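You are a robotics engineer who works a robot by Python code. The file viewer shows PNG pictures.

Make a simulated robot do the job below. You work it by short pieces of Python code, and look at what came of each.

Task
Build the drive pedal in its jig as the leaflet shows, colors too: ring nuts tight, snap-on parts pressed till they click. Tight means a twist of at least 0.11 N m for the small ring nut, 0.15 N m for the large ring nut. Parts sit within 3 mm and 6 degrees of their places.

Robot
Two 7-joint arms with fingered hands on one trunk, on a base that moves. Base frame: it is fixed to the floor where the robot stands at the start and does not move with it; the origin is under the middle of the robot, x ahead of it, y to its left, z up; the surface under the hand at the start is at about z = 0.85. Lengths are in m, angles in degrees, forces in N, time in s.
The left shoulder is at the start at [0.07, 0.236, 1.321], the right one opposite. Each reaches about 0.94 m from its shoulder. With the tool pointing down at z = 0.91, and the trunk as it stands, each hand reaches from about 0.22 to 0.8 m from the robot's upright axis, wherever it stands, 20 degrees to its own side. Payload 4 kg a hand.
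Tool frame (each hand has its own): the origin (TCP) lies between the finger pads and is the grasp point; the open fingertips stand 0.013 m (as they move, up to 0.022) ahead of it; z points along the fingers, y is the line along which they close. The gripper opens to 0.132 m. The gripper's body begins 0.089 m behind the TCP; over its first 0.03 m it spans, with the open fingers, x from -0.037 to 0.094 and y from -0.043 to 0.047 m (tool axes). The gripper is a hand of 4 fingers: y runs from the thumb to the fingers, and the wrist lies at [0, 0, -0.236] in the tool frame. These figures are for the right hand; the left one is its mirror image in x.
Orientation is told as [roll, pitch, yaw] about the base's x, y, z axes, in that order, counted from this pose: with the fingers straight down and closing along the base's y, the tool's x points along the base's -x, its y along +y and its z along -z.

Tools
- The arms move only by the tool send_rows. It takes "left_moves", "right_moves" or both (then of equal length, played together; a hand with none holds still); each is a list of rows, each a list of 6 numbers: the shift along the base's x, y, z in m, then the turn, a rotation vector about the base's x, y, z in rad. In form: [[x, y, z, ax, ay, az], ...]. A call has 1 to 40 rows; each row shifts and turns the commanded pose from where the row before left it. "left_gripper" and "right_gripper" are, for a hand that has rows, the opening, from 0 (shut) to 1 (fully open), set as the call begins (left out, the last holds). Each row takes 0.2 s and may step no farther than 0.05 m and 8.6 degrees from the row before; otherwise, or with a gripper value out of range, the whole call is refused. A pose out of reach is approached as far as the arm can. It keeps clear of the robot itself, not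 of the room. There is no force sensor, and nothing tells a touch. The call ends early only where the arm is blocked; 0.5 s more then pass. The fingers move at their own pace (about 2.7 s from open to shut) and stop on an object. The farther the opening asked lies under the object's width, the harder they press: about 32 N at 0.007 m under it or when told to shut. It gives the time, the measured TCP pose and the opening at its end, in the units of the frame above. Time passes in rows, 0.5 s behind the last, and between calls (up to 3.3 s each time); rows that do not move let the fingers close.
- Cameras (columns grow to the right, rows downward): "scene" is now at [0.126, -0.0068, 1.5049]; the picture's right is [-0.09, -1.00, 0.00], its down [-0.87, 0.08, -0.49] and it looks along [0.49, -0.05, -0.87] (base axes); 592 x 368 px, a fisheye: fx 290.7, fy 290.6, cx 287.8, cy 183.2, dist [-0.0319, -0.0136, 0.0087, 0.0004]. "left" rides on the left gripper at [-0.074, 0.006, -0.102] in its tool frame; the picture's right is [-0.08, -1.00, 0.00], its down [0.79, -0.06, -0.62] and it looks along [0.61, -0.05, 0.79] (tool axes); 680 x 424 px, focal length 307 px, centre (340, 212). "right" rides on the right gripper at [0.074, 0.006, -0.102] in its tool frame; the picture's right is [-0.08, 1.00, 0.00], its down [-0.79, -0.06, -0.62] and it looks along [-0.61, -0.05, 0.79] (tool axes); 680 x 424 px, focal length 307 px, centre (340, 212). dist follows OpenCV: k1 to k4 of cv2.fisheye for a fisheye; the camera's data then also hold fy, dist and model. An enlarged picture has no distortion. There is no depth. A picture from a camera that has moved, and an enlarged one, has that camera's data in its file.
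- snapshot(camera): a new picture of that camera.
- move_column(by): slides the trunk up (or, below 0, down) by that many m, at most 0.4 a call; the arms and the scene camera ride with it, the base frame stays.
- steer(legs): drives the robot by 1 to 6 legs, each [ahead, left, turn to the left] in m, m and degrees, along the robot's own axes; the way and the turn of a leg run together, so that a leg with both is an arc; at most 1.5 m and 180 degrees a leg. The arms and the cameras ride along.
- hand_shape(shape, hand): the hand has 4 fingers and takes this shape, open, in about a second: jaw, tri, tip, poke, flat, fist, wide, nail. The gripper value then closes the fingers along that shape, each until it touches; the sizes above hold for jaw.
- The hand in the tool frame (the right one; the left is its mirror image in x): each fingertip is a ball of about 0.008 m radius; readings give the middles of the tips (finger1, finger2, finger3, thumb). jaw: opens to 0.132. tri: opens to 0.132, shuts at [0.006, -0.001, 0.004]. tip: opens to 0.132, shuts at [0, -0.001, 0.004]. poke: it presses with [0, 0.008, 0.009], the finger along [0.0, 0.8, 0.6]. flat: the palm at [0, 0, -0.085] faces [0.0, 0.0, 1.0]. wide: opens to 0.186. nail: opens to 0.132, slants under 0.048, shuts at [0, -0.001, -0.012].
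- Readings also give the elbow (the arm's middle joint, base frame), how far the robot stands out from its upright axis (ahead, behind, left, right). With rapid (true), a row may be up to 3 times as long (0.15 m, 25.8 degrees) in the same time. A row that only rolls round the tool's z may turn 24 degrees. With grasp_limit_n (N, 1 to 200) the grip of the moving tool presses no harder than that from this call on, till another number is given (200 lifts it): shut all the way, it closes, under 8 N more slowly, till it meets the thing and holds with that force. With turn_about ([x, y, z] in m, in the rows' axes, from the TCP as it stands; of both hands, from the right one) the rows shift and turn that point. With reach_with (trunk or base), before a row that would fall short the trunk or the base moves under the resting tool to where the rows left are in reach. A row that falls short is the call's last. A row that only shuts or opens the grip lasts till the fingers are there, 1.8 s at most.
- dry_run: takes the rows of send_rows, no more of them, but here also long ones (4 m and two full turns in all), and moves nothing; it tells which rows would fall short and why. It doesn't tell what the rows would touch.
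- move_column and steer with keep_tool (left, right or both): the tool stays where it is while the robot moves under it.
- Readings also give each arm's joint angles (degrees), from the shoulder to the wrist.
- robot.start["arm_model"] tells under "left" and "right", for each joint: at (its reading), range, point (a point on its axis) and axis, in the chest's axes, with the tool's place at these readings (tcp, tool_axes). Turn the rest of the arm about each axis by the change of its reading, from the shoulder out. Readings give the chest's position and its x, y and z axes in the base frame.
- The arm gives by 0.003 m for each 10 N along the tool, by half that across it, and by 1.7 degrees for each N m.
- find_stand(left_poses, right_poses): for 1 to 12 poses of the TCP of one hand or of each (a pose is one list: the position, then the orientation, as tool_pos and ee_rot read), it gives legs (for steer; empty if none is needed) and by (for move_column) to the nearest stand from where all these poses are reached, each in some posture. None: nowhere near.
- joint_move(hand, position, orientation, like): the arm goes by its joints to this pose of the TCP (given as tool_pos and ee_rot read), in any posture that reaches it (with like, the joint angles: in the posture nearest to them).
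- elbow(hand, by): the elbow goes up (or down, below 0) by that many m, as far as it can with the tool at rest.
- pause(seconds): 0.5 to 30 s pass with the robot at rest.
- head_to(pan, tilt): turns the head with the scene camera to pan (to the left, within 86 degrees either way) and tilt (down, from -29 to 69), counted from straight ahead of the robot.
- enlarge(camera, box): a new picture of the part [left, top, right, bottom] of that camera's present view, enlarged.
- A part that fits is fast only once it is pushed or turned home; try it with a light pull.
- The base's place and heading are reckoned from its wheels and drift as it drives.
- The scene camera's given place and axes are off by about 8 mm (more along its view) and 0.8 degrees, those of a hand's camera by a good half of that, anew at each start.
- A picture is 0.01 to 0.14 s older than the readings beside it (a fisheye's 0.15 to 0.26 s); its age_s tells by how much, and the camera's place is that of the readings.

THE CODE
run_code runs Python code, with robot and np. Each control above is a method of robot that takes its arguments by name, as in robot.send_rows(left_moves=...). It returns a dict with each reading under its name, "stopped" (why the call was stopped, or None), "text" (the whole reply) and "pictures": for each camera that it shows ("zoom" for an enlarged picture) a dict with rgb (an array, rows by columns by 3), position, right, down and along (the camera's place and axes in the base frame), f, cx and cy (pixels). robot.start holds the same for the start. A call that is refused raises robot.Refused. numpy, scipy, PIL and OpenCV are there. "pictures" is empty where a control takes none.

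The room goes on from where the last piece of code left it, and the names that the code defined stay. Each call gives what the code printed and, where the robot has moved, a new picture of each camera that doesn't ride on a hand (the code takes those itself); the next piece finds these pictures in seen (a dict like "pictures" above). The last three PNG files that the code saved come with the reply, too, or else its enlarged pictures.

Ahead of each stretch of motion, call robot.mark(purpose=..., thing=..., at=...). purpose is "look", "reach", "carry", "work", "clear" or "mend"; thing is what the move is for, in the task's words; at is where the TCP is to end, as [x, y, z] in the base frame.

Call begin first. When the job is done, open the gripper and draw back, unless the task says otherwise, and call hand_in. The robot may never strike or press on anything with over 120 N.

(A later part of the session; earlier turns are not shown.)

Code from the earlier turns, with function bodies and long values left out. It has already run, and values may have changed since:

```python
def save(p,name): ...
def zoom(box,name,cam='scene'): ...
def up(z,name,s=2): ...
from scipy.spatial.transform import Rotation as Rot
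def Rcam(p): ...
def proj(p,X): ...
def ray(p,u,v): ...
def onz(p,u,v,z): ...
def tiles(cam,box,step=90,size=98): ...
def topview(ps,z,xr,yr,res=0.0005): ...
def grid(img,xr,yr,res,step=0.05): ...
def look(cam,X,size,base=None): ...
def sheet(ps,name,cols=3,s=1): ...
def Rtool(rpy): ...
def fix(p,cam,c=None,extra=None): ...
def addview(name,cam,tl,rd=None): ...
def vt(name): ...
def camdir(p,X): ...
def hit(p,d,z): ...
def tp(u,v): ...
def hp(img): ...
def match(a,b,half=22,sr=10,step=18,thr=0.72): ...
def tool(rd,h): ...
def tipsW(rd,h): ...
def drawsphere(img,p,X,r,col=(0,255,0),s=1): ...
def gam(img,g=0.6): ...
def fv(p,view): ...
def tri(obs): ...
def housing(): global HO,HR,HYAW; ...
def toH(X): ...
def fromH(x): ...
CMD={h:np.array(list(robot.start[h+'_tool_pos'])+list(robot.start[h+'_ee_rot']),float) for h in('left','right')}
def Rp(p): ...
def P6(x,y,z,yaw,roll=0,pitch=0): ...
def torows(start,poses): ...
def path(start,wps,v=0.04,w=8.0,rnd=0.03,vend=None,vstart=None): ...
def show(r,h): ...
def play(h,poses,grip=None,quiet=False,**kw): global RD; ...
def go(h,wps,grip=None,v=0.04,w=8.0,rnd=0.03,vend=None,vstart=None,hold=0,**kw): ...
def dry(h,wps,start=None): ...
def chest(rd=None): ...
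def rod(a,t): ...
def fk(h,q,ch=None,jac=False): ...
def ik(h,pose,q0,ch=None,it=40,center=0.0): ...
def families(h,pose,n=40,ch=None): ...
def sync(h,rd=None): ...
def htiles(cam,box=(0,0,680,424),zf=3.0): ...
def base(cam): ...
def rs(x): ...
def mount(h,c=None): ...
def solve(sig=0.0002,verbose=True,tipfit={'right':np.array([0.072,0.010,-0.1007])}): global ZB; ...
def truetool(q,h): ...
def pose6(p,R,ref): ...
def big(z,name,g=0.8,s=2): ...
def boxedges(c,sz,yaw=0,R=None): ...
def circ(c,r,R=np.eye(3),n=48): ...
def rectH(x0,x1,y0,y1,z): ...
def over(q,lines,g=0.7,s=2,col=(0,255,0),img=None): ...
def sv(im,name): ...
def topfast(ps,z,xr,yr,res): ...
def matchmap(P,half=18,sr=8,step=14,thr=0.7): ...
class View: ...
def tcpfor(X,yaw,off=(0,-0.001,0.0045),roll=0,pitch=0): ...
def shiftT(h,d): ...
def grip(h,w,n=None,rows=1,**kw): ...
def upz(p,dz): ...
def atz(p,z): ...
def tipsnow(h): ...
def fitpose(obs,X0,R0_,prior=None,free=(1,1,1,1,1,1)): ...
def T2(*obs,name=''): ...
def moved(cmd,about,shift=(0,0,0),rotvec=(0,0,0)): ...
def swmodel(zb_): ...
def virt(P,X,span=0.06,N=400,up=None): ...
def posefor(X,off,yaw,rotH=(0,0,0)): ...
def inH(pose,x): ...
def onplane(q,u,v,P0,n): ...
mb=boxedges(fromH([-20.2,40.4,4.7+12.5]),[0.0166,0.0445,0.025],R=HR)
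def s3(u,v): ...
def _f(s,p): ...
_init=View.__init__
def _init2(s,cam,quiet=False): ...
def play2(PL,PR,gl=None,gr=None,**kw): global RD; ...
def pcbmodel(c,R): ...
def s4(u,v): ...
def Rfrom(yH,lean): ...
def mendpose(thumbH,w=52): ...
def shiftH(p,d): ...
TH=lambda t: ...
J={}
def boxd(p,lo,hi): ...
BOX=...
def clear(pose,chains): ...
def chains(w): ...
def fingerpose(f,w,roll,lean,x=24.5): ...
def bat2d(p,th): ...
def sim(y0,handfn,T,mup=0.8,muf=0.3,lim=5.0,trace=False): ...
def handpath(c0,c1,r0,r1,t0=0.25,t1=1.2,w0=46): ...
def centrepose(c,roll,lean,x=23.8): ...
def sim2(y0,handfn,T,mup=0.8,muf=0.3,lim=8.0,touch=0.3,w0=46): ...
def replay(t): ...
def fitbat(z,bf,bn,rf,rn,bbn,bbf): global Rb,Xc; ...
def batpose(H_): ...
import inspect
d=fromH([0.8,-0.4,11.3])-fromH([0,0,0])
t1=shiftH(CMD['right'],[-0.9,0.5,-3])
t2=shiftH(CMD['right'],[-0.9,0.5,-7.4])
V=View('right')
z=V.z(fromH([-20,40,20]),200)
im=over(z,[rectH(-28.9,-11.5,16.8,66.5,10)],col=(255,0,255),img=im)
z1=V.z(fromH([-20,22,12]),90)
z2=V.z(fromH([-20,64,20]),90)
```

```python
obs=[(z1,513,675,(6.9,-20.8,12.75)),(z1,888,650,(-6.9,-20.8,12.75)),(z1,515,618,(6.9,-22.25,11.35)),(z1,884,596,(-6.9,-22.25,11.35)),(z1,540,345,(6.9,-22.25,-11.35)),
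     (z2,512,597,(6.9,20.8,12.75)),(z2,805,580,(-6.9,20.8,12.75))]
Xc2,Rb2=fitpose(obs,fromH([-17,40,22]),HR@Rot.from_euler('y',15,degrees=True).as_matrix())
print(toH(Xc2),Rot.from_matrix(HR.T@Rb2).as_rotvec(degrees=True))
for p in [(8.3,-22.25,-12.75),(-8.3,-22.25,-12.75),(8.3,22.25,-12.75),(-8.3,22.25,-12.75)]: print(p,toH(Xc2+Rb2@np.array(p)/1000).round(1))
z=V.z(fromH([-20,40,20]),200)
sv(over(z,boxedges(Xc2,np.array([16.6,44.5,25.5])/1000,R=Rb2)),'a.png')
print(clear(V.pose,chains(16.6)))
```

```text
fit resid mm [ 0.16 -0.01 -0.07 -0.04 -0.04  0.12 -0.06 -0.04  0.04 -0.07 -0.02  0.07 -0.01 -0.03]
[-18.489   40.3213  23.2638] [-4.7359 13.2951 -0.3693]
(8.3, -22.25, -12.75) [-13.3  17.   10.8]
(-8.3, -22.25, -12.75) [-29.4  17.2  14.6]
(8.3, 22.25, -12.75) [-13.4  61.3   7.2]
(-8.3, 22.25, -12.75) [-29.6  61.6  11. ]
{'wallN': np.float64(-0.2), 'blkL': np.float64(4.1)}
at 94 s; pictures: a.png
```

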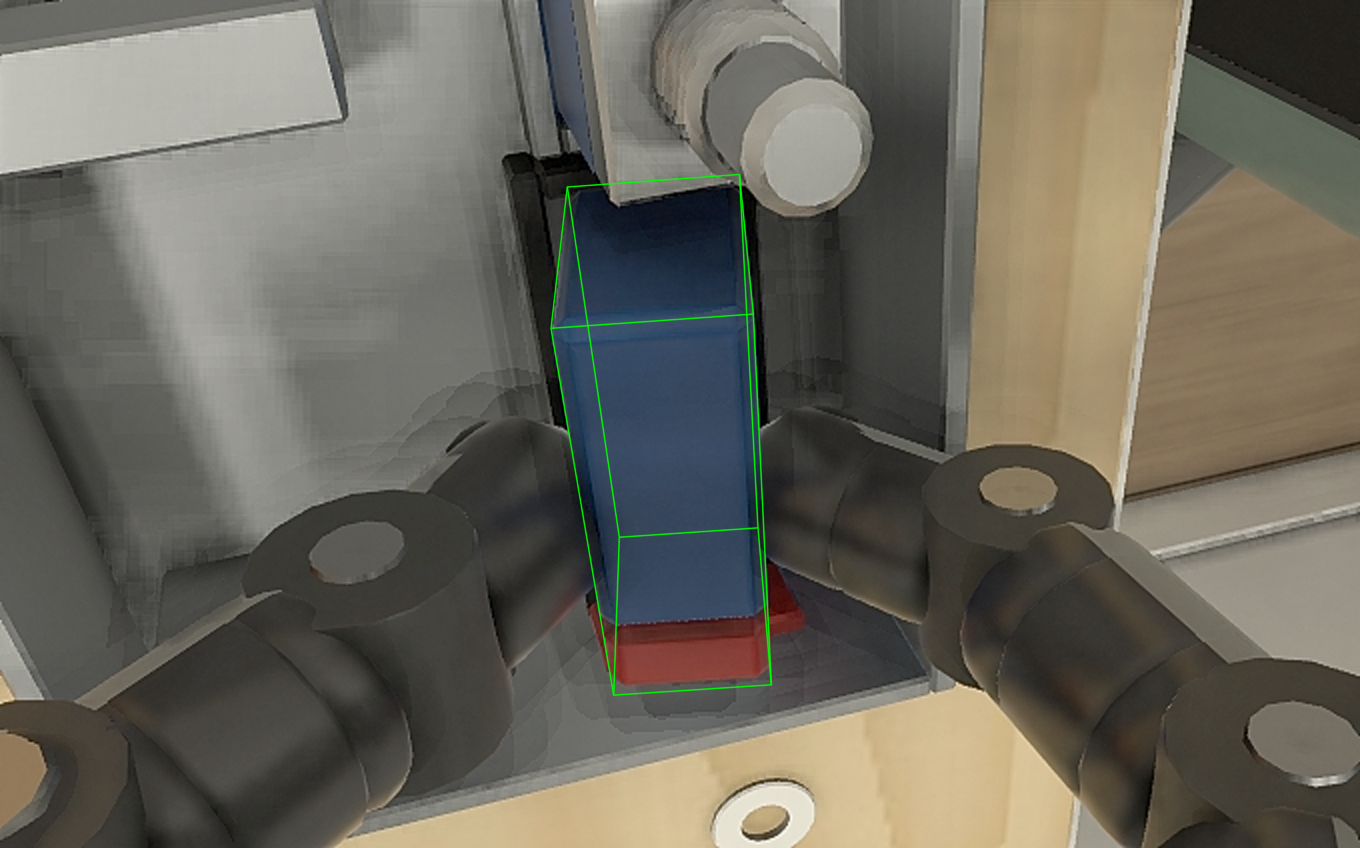

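```python
t1=shiftH(CMD['right'],[0.9,1.4,1.2]); t2=shiftH(CMD['right'],[0.9,1.4,0.0])
robot.mark(purpose='carry',thing='battery',at=[float(x) for x in t2[:3]])
play('right',[t1,t2])
V=View('right')
z=V.z(fromH([-20,40,20]),200)
z1=V.z(fromH([-20,22,12]),90); z2=V.z(fromH([-20,64,20]),90)
big(z1,'a.png',0.5); big(z2,'b.png',0.6)
print(clear(V.pose,chains(16.6)))
```

```text
right t=95.0 [0.4011 0.0056 0.9028] [15.   0.1 98.2] off mm [-0.5  0.5  0.6] deg [0.  0.1 0.1] w 0.0131 stop None
view right n=254 med 0.07 e [1.04 0.18 1.75] [ 0.08  0.   -0.11] | true-cmd mm [1.31 0.25 0.73] deg [ 0.02 -0.02  0.08]
{'wallN': np.float64(0.3), 'blkL': np.float64(2.5)}
at 95 s; pictures: scene, a.png, b.png
```

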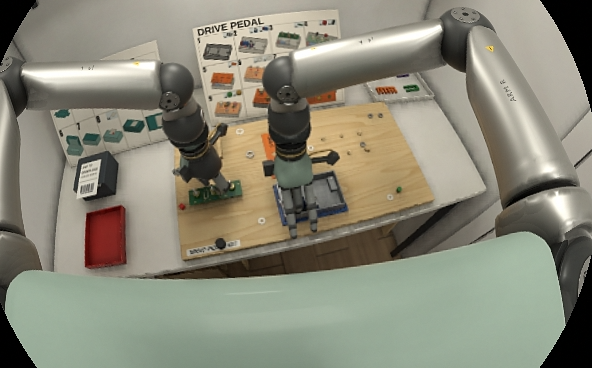

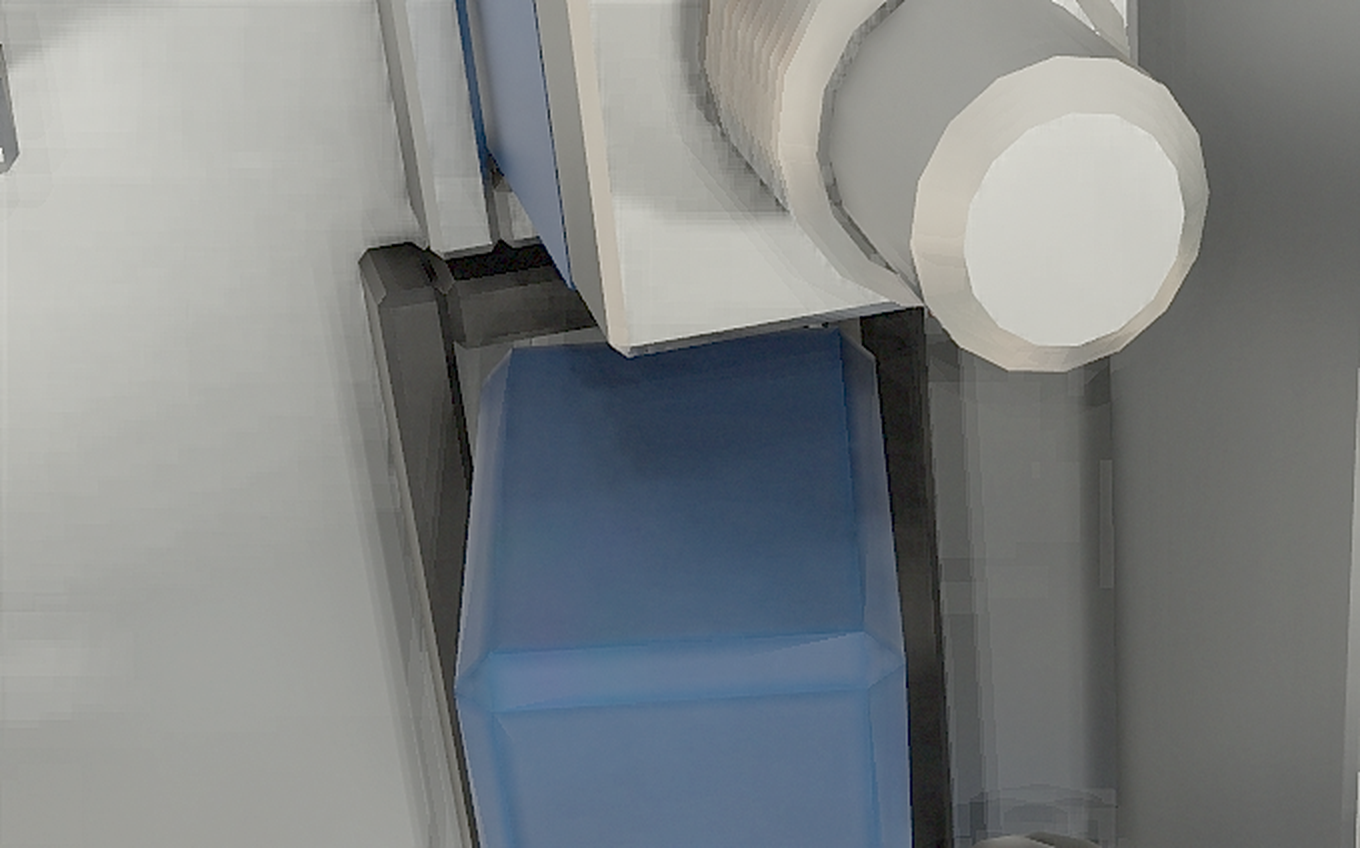

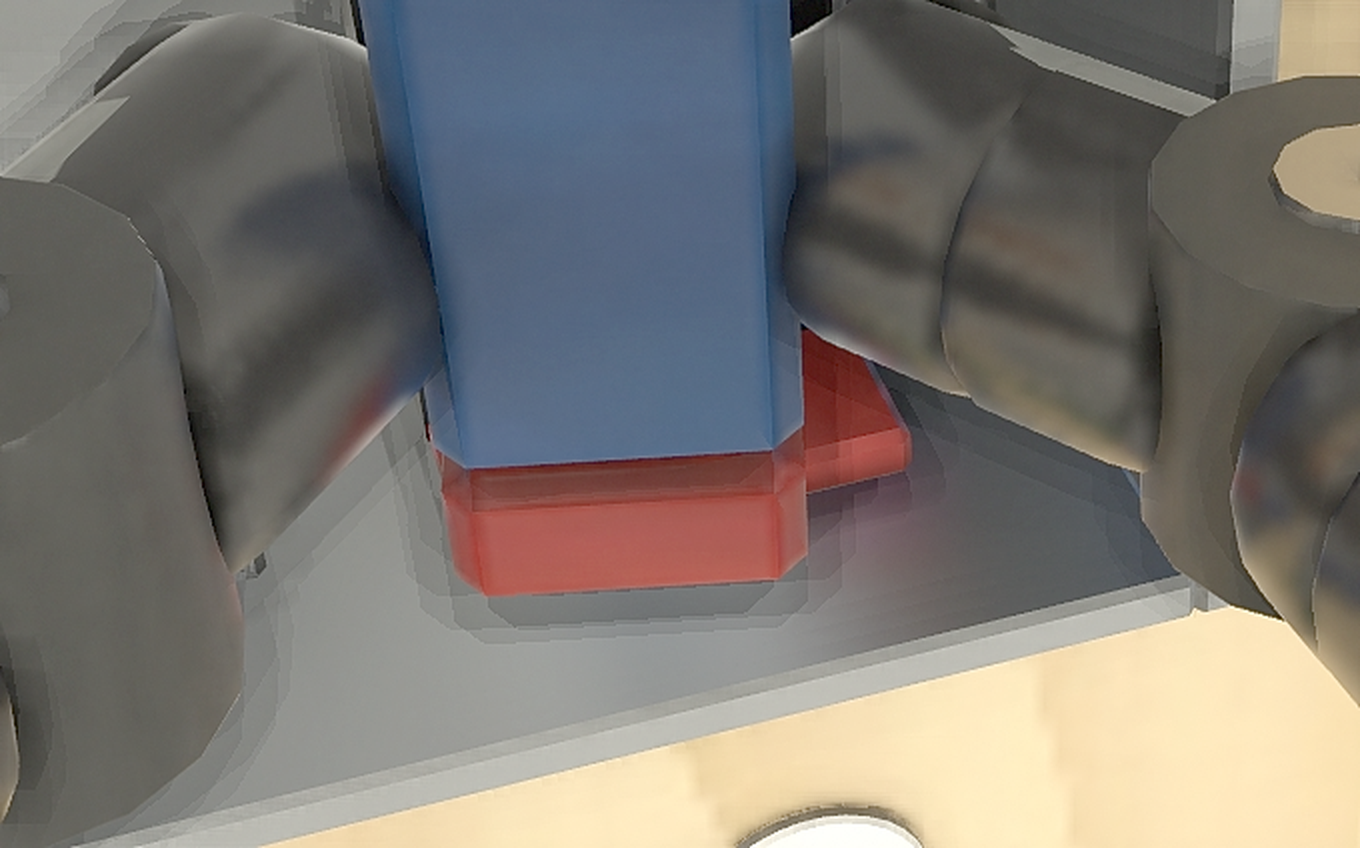

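```python
obs=[(z1,494,712,(6.9,-20.8,12.75)),(z1,870,686,(-6.9,-20.8,12.75)),(z1,494,653,(6.9,-22.25,11.35)),(z1,865,631,(-6.9,-22.25,11.35)),(z1,512,349,(6.9,-22.25,-11.35)),(z1,840,331,(-6.9,-22.25,-11.35)),
     (z2,485,595,(6.9,20.8,12.75)),(z2,779,579,(-6.9,20.8,12.75))]
Xc2,Rb2=fitpose(obs,Xc2,Rb2)
print(toH(Xc2),Rot.from_matrix(HR.T@Rb2).as_rotvec(degrees=True))
for p in [(8.3,-22.25,-12.75),(-8.3,-22.25,-12.75),(8.3,22.25,-12.75),(-8.3,22.25,-12.75)]: print(p,toH(Xc2+Rb2@np.array(p)/1000).round(1))
print(np.round(toH(np.concatenate(mb)).min(0),1),np.round(toH(np.concatenate(mb)).max(0),1))
```

```text
fit resid mm [ 0.07 -0.09 -0.04  0.01 -0.06  0.07  0.02  0.02  0.08  0.02 -0.06 -0.09  0.05  0.06 -0.07 -0.02]
[-17.272   40.8303  22.7211] [-7.4028 13.2014 -0.6224]
(8.3, -22.25, -12.75) [-12.   16.9  11.4]
(-8.3, -22.25, -12.75) [-28.2  17.4  15.2]
(8.3, 22.25, -12.75) [-12.2  61.1   5.7]
(-8.3, 22.25, -12.75) [-28.4  61.5   9.4]
[-28.5  18.2   4.7] [-11.9  62.6  29.7]
at 95 s; pictures: none, as the robot has not moved
```

```python
c0=CMD['right'].copy(); ab=Xc2-(V.p-c0[:3]); ax=Rb2[:,0]
ps=[moved(c0,ab,HR@np.array([-0.1,0.0,dz])/1000,ax*a) for a,dz in[(2,2.0),(5,1.6),(7.5,0.6),(7.5,0.0)]]
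print(np.round(ps[-1],4)); 
pp=ps[-1].copy(); pp[:3]+=V.off[:3]*[1,1,0]; print(clear(pp,chains(16.6)))
robot.mark(purpose='carry',thing='battery',at=[float(x) for x in ps[-1][:3]])
play('right',ps)
V=View('right')
z1=V.z(fromH([-20,22,12]),90); z2=V.z(fromH([-20,64,20]),90)
big(z1,'a.png',0.5); big(z2,'b.png',0.6)
print(clear(V.pose,chains(16.6)))
```

```text
[ 0.4018  0.0037  0.9025 14.9167 -7.3034 96.3591]
{'wallN': np.float64(-0.0), 'blkL': np.float64(3.0)}
right t=96.1 [0.4007 0.0033 0.9048] [14.9 -7.1 96.2] off mm [-1.1 -0.4  2.3] deg [-0.   0.2 -0.2] w 0.0131 stop None
view right n=188 med 0.09 e [-0.13 -0.24  0.59] [ 0.15 -0.12 -0.01] | true-cmd mm [ 1.61 -0.64  0.82] deg [-0.08  0.1  -0.21]
{'wallN': np.float64(0.6), 'blkL': np.float64(4.3)}
at 96 s; pictures: scene, a.png, b.png
```

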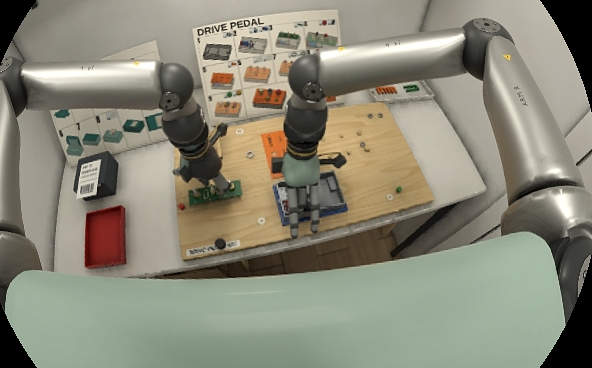

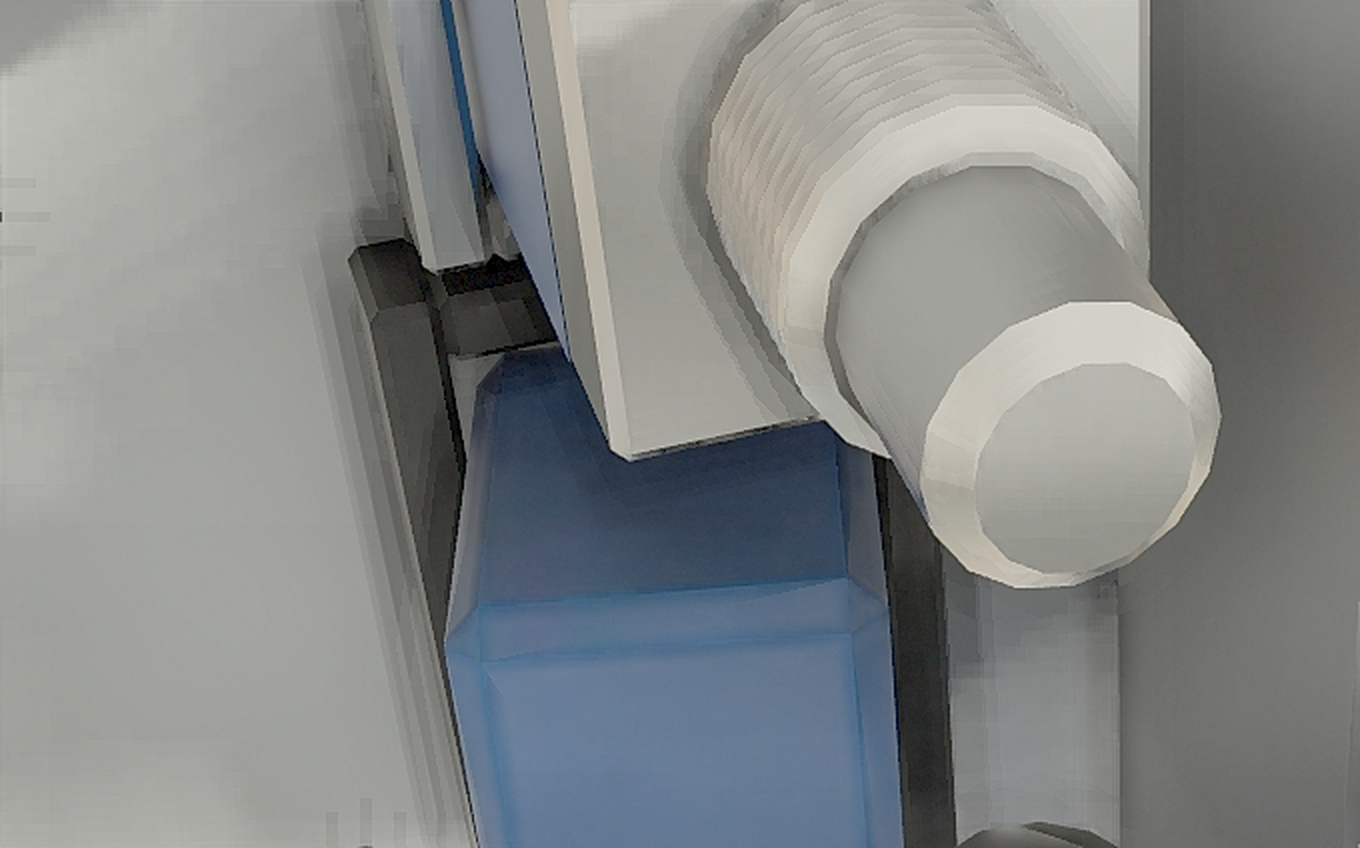

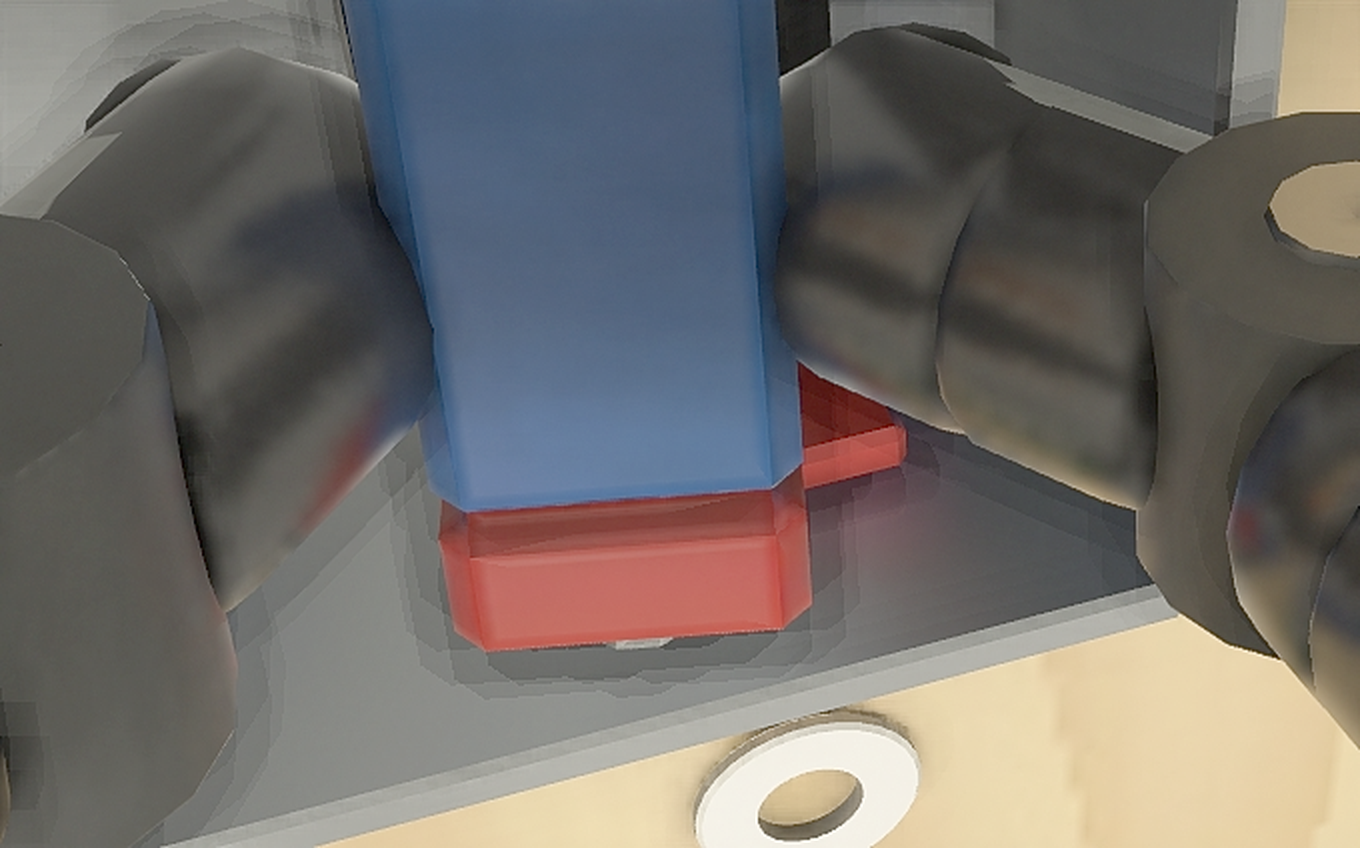

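```python
obs=[(z1,483,662,(6.9,-20.8,12.75)),(z1,851,632,(-6.9,-20.8,12.75)),(z1,481,605,(6.9,-22.25,11.35)),(z1,847,578,(-6.9,-22.25,11.35)),(z1,505,354,(6.9,-22.25,-11.35)),
     (z2,486,650,(6.9,20.8,12.75)),(z2,783,627,(-6.9,20.8,12.75))]
Xc2,Rb2=fitpose(obs,Xc2,Rb2)
print(toH(Xc2),Rot.from_matrix(HR.T@Rb2).as_rotvec(degrees=True))
for p in [(8.3,-22.25,-12.75),(-8.3,-22.25,-12.75),(8.3,22.25,-12.75),(-8.3,22.25,-12.75)]: print(p,toH(Xc2+Rb2@np.array(p)/1000).round(1))
z=V.z(fromH([-20,40,20]),200)
sv(over(z,boxedges(Xc2,np.array([16.6,44.5,25.5])/1000,R=Rb2)),'a.png')
print(V.toT(Xc2))
```

```text
fit resid mm [ 0.03 -0.03  0.01 -0.06 -0.04  0.12  0.   -0.02  0.03 -0.02  0.03  0.01 -0.05 -0.  ]
[-17.1249  40.5035  22.3383] [ 4.9635 12.6144 -1.1845]
(8.3, -22.25, -12.75) [-12.5  19.4   6.3]
(-8.3, -22.25, -12.75) [-28.7  19.6   9.9]
(8.3, 22.25, -12.75) [-11.1  63.7  10. ]
(-8.3, 22.25, -12.75) [-27.3  63.9  13.6]
[ 2.8429 -0.3266 10.8366]
at 96 s; pictures: a.png
```

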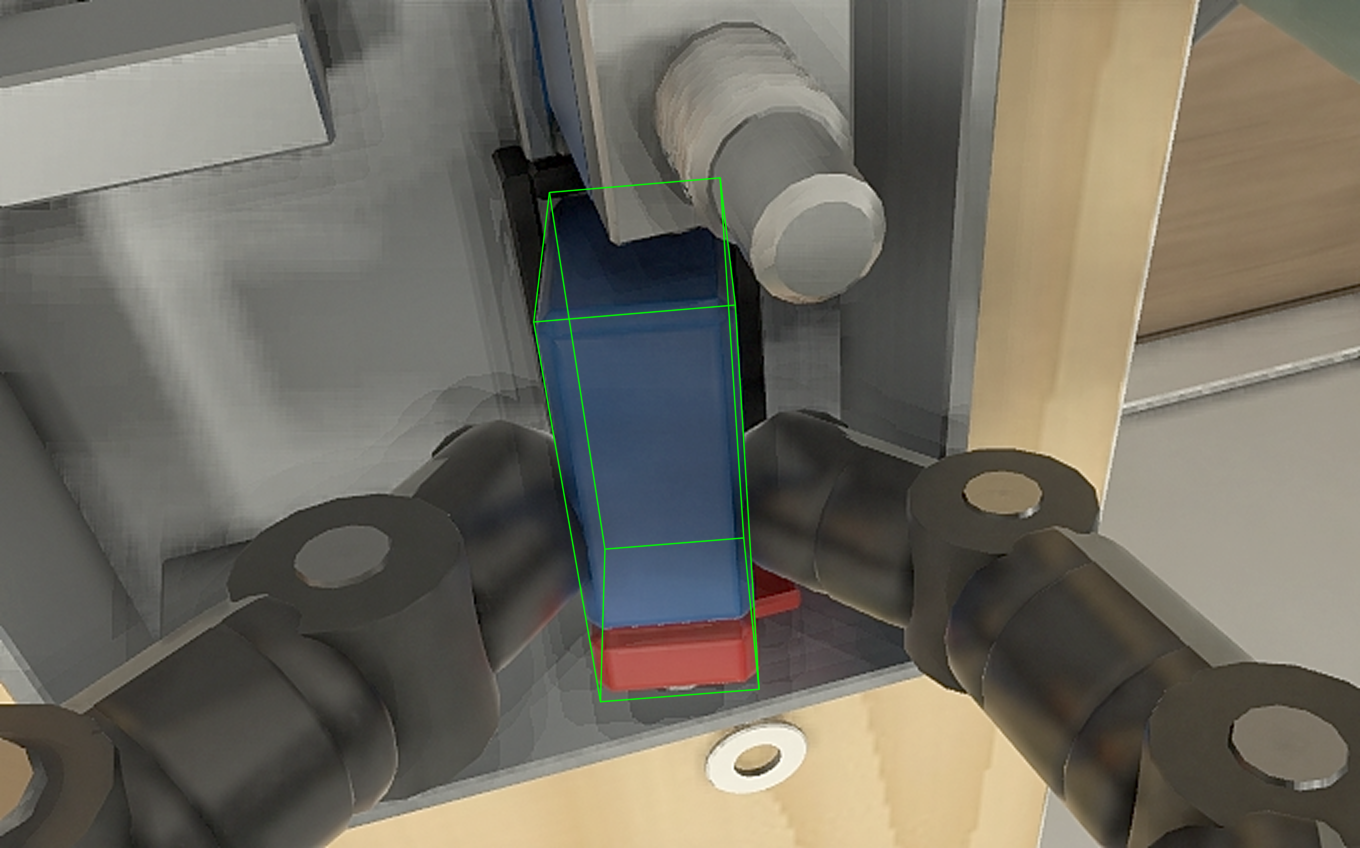

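```python
c0=CMD['right'].copy(); ab=Xc2-(V.p-c0[:3]); ax=Rb2[:,0]
ps=[moved(c0,ab,HR@np.array([dx,0.1,dz])/1000,ax*a+np.array([0,0,yw])) for a,yw,dx,dz in[(0,1.4,-0.8,2.4),(-2,1.4,-0.8,2.0),(-4.5,1.4,-0.8,1.0)]]
pp=ps[-1].copy(); pp[:3]+=V.off[:3]*[1,1,0]; print(clear(pp,chains(16.6)))
robot.mark(purpose='carry',thing='battery',at=[float(x) for x in ps[-1][:3]])
play('right',ps)
V=View('right')
z1=V.z(fromH([-20,22,12]),90); z2=V.z(fromH([-20,64,20]),90)
big(z1,'a.png',0.5); big(z2,'b.png',0.6)
print(clear(V.pose,chains(16.6)))
```

```text
{'wallN': np.float64(-0.1), 'blkL': np.float64(3.3)}
right t=97.1 [0.4011 0.0041 0.9029] [14.8 -2.7 98.8] off mm [ 0.4 -0.5 -0.5] deg [-0.1  0.2  0.1] w 0.0131 stop None
view right n=288 med 0.07 e [ 1.11 -0.78  1.16] [ 0.15 -0.02  0.01] | true-cmd mm [ 1.57 -0.27  0.05] deg [-0.13  0.05 -0.01]
{'wallN': np.float64(-0.1), 'blkL': np.float64(3.0)}
at 97 s; pictures: scene, a.png, b.png
```

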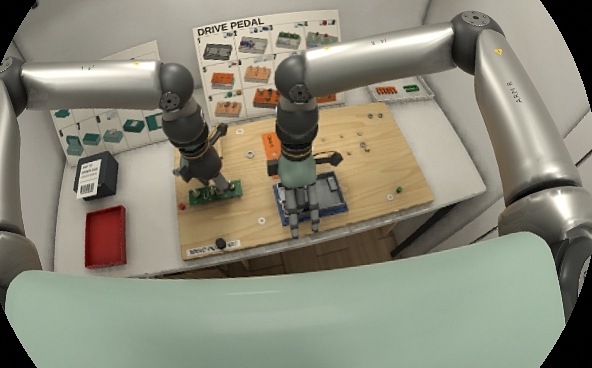

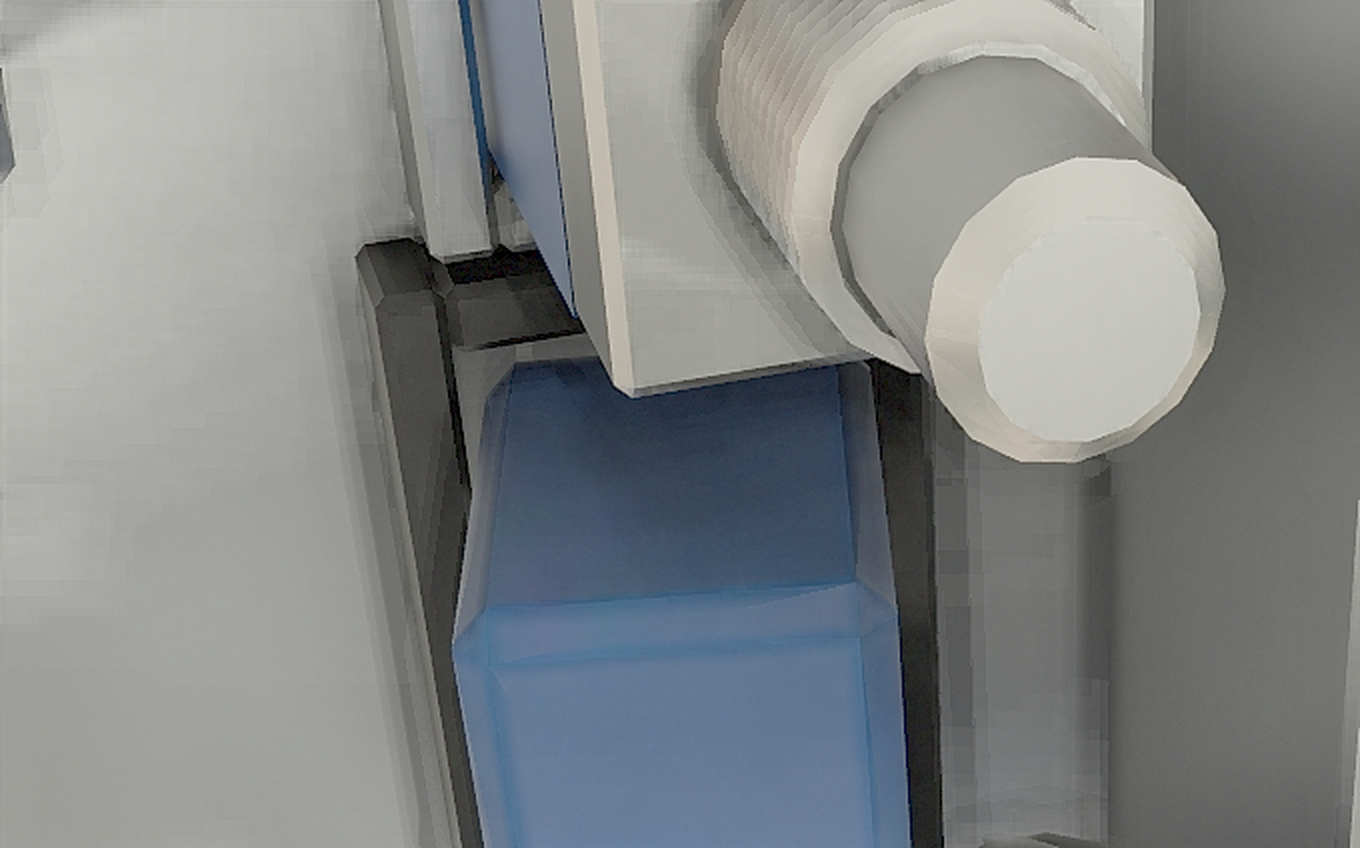

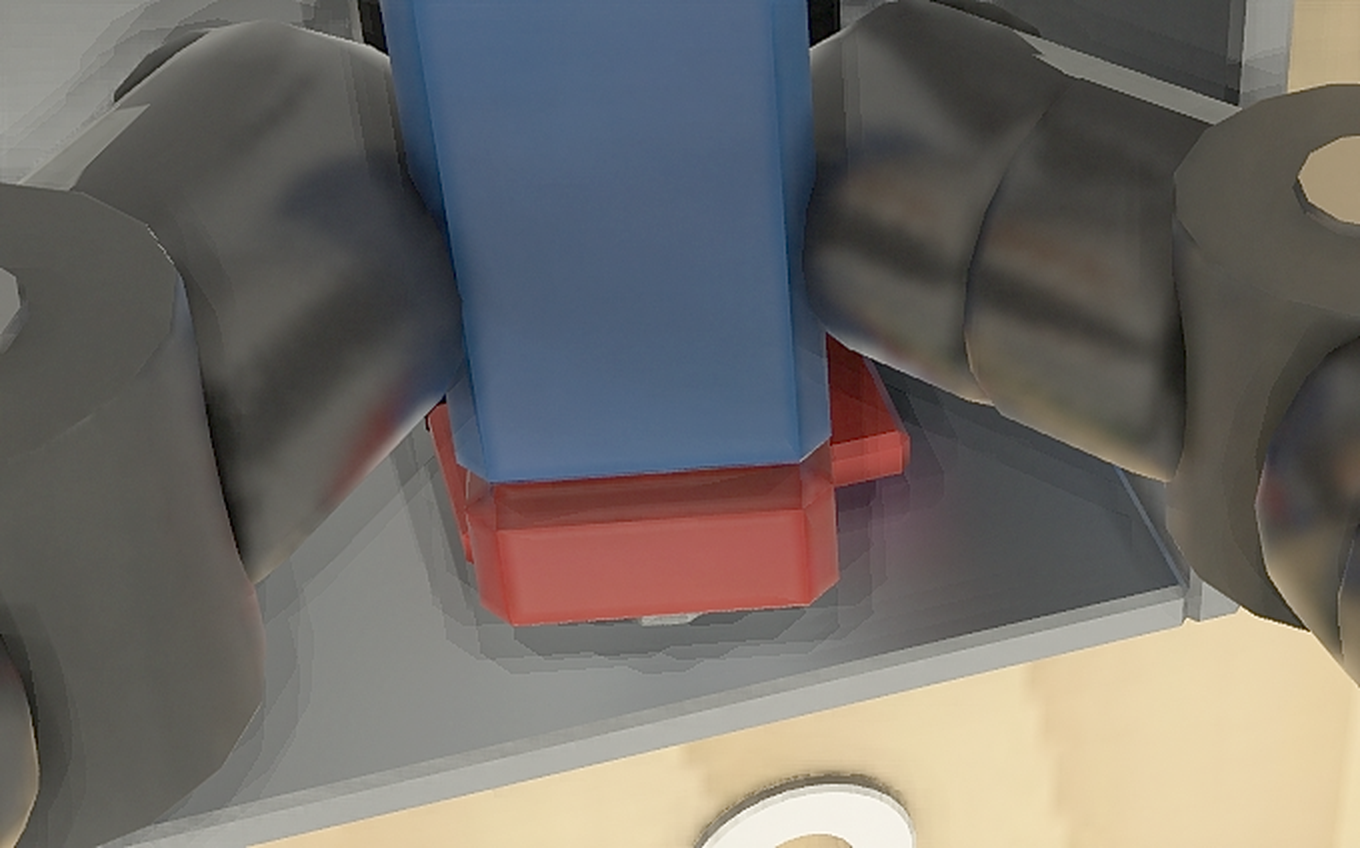

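```python
obs=[(z1,490,666,(6.9,-20.8,12.75)),(z1,861,637,(-6.9,-20.8,12.75)),(z1,488,609,(6.9,-22.25,11.35)),(z1,856,582,(-6.9,-22.25,11.35)),(z1,514,364,(6.9,-22.25,-11.35)),
     (z2,514,625,(6.9,20.8,12.75)),(z2,809,604,(-6.9,20.8,12.75))]
Xc2,Rb2=fitpose(obs,Xc2,Rb2)
cs=np.array([toH(Xc2+Rb2@np.array(p)/1000) for p in [(8.3,-22.25,-12.75),(-8.3,-22.25,-12.75),(8.3,22.25,-12.75),(-8.3,22.25,-12.75)]]); print(cs.round(1))
if cs[[0,2],0].max()<-11.6 and cs[0,1]>17.2 and cs[[0,2],2].max()<9.6:
    c0=CMD['right'].copy()
    e=posefor(fromH([-21.5,43,43]),[0,-1,4],98.06)
    robot.mark(purpose='clear',thing='battery',at=[float(x) for x in e[:3]])
    grip('right',0.021)
    go('right',[moved(c0,c0[:3],[0,0,0.004]),e],v=0.005,w=4,rnd=0.003)
    V=View('right')
    z=V.z(fromH([-20,40,20]),200); sv(over(z,mb),'a.png')
```

```text
fit resid mm [ 0.03 -0.05 -0.02 -0.05 -0.03  0.1   0.01  0.02  0.02 -0.01 -0.04  0.02  0.02 -0.03]
[[-12.5  19.1   8. ]
 [-28.7  18.9  11.7]
 [-12.8  63.6   8.9]
 [-29.   63.4  12.6]]
right t=98.5 [0.4013 0.0043 0.903 ] [14.8 -2.8 98.8] off mm [ 0.6 -0.3 -0.4] deg [-0.1  0.1  0.1] w 0.0216 stop None
  tips [0.0005, 0.0177, 0.0049] [0.0001, -0.0194, 0.003]
right t=100.0 [0.3949 0.0035 0.9187] [-0.1 -0.2 98. ] off mm [-0.5  0.5  1.5] deg [-0.1 -0.2 -0.1] w 0.0217 stop None
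view right n=289 med 0.09 e [0.29 0.19 1.83] [-0.02  0.01  0.02] | true-cmd mm [ 1.5  -0.56  0.63] deg [-0.06 -0.2  -0.07]
at 100 s; pictures: scene, a.png
```

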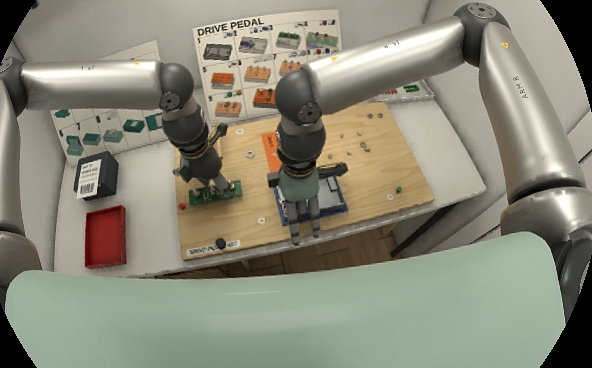

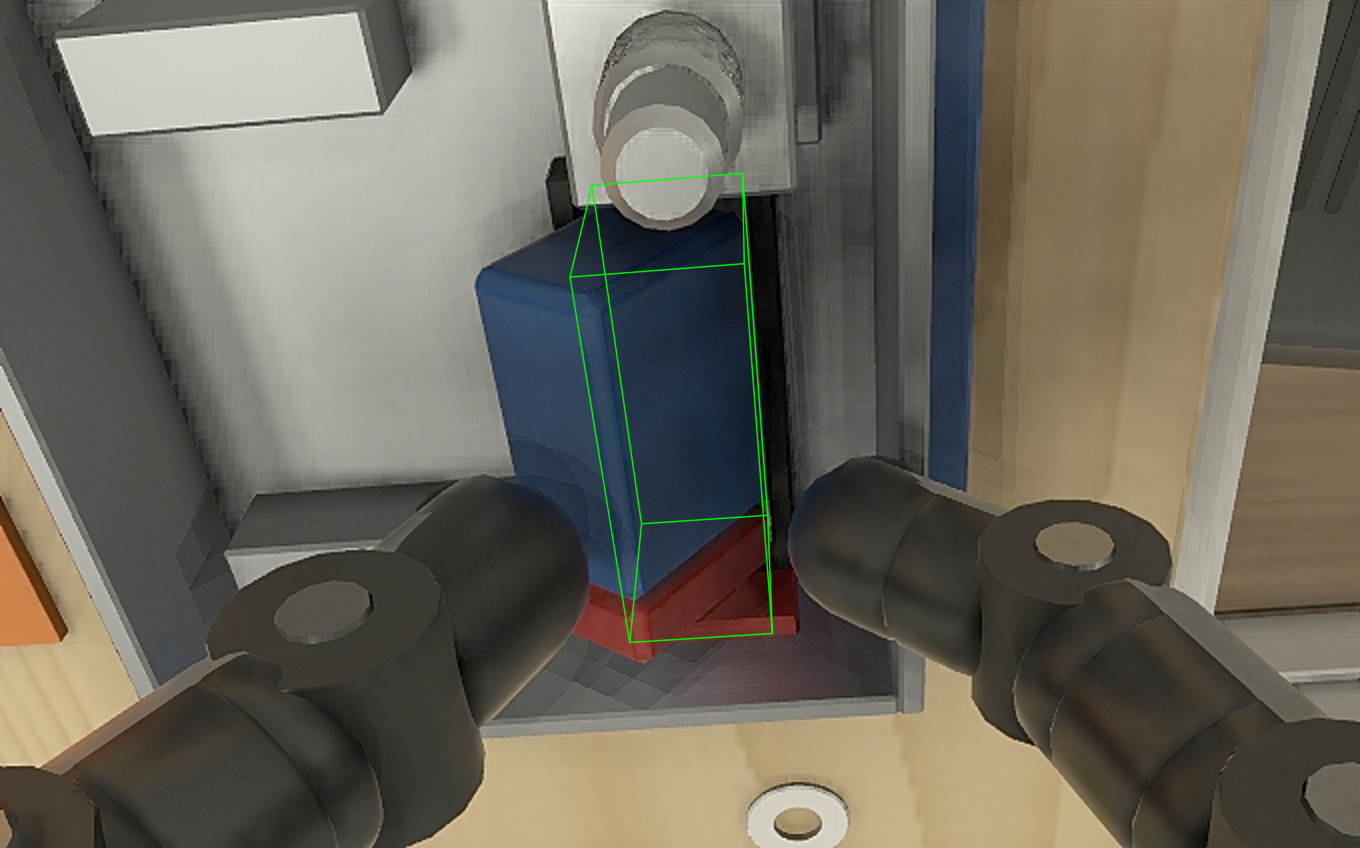

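```python
z1=V.z(fromH([-14,22,18]),90); z2=V.z(fromH([-18,60,20]),90)
big(z1,'a.png',0.45); big(z2,'b.png',0.5)
print(toH(V.p), np.round(toH(np.array(tipsnow('right'))),1))
```

```text
[-21.0911  42.2328  47.6308] [[-114.    20.6   49.8]
 [ -41.    43.6   41.8]
 [-113.6   66.    49.8]
 [  -2.7   43.2   43.8]]
at 100 s; pictures: scene, a.png, b.png
```

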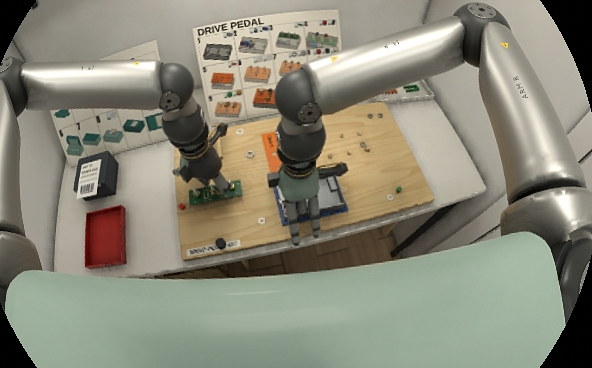

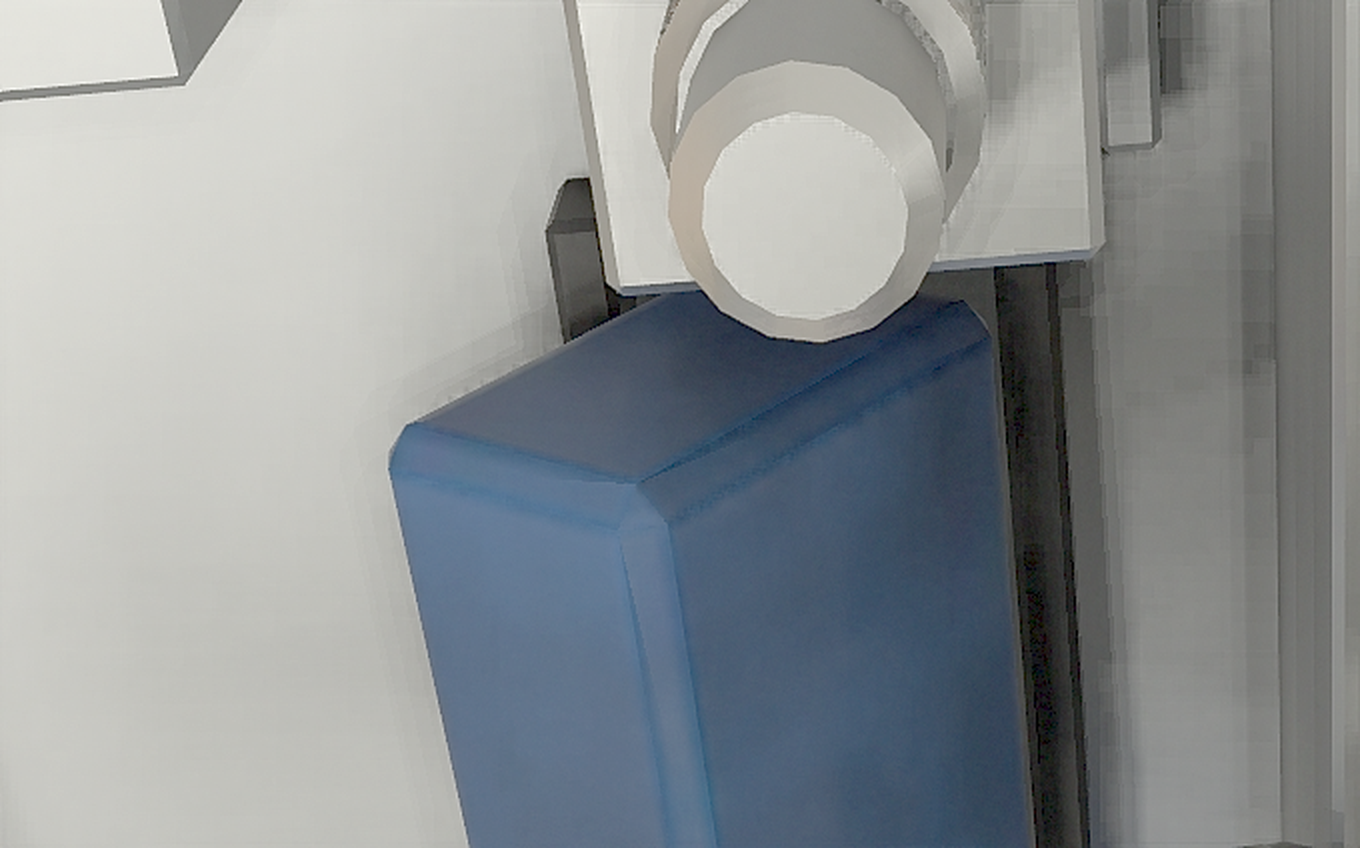

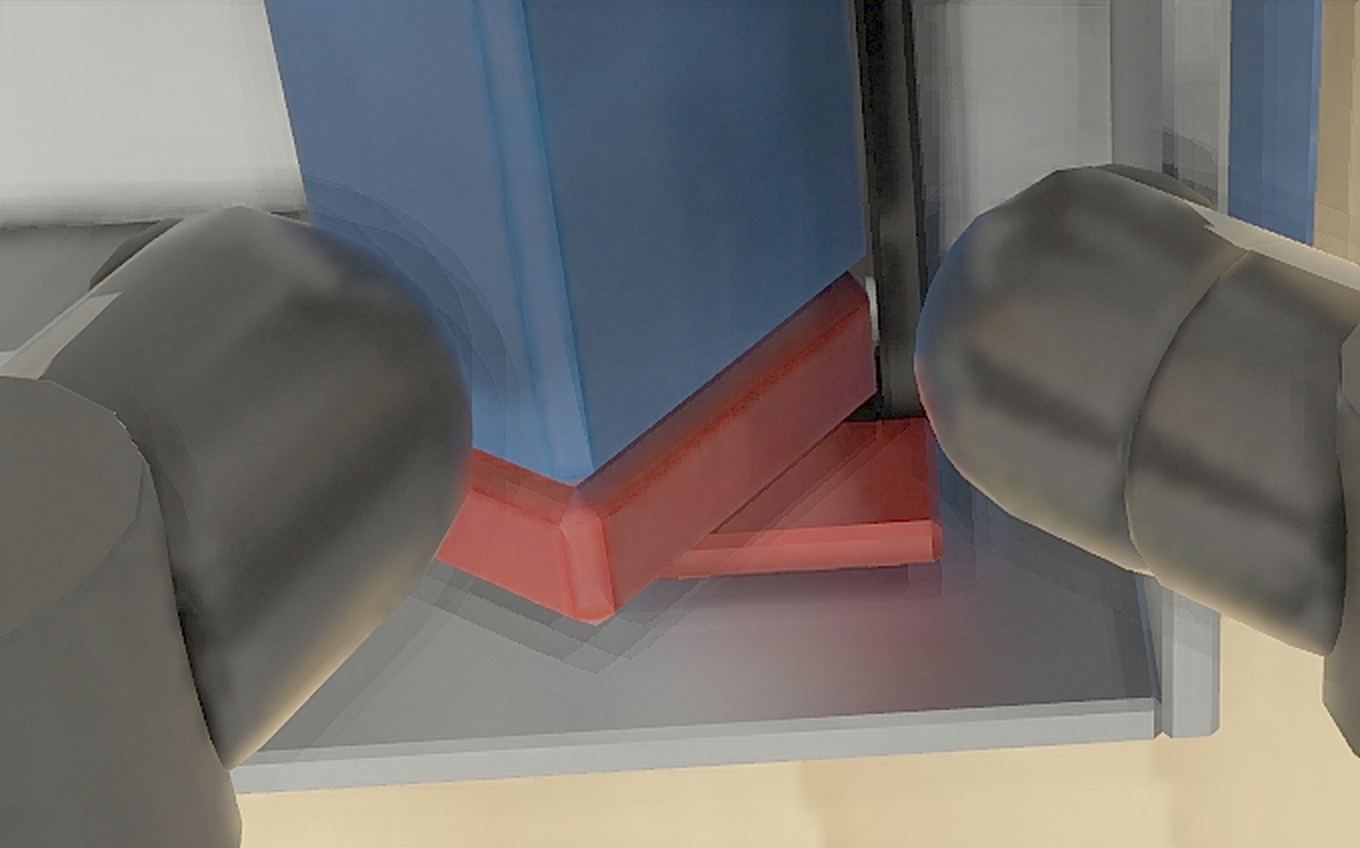

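```python
obs=[(z1,414,422,(6.9,-22.25,11.35)),(z1,636,483,(-6.9,-22.25,11.35)),(z1,620,531,(-6.9,-20.8,12.75)),(z1,667,524,(-8.3,-20.8,11.35)),(z1,990,333,(-8.3,-20.8,-11.35)),(z1,961,301,(-6.9,-22.25,-11.35)),
     (z2,577,618,(-6.9,20.8,12.75)),(z2,614,612,(-8.3,20.8,11.35)),(z2,877,391,(-8.3,20.8,-11.35))]
Xc2,Rb2=fitpose(obs,fromH([-14,41,20]),HR@Rot.from_euler('y',35,degrees=True).as_matrix())
print(toH(Xc2),Rot.from_matrix(HR.T@Rb2).as_rotvec(degrees=True))
for sz in(-12.75,12.75):
  for p in [(8.3,-22.25,sz),(-8.3,-22.25,sz),(8.3,22.25,sz),(-8.3,22.25,sz)]: print(p,toH(Xc2+Rb2@np.array(p)/1000).round(1))
z=V.z(fromH([-20,40,20]),200)
sv(over(z,boxedges(Xc2,np.array([16.6,44.5,25.5])/1000,R=Rb2)),'a.png'); print(BOX); print(J)
```

```text
fit resid mm [-0.24  0.13  0.06  0.02  0.01 -0.1   0.   -0.07  0.02  0.13  0.15 -0.02 -0.03 -0.05  0.05 -0.03 -0.02 -0.01]
[-15.1675  40.8385  19.7813] [ 0.0479 37.3009  0.1413]
(8.3, -22.25, -12.75) [-16.2  18.6   4.6]
(-8.3, -22.25, -12.75) [-29.5  18.6  14.6]
(8.3, 22.25, -12.75) [-16.3  63.1   4.6]
(-8.3, 22.25, -12.75) [-29.5  63.1  14.7]
(8.3, -22.25, 12.75) [-0.8 18.6 24.9]
(-8.3, -22.25, 12.75) [-14.   18.6  34.9]
(8.3, 22.25, 12.75) [-0.9 63.1 24.9]
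(-8.3, 22.25, 12.75) [-14.1  63.1  35. ]
{'wallL': ((-45, 70, 0), (45, 72.6, 34.4)), 'wallR': ((-45, -72.6, 0), (45, -70, 34.4)), 'wallF': ((42.5, -72, 0), (45, 72, 34.4)), 'wallN': ((-45, -72, 0), (-42.5, 72, 34.4)), 'blkL': ((2, 54.3, 0), (38, 70, 17.7)), 'sw': ((-34.2, -10, 0), (-14.2, 10, 34.4)), 'plunger': ((-30, -6, 0), (-18, 6, 56)), 'red': ((-32, 66.5, 0), (-8, 70, 25)), 'floor': ((-45, -72, 0), (45, 72, 4.7))}
{'tD': array([  0.    , -41.8207, -14.9427]), 'tP': array([  0.    , -56.3762, -45.604 ]), 'fD': array([  0.    ,  47.4568, -11.6593]), 'fP': array([  0.    ,  53.5772, -45.8782])}
at 100 s; pictures: a.png
```

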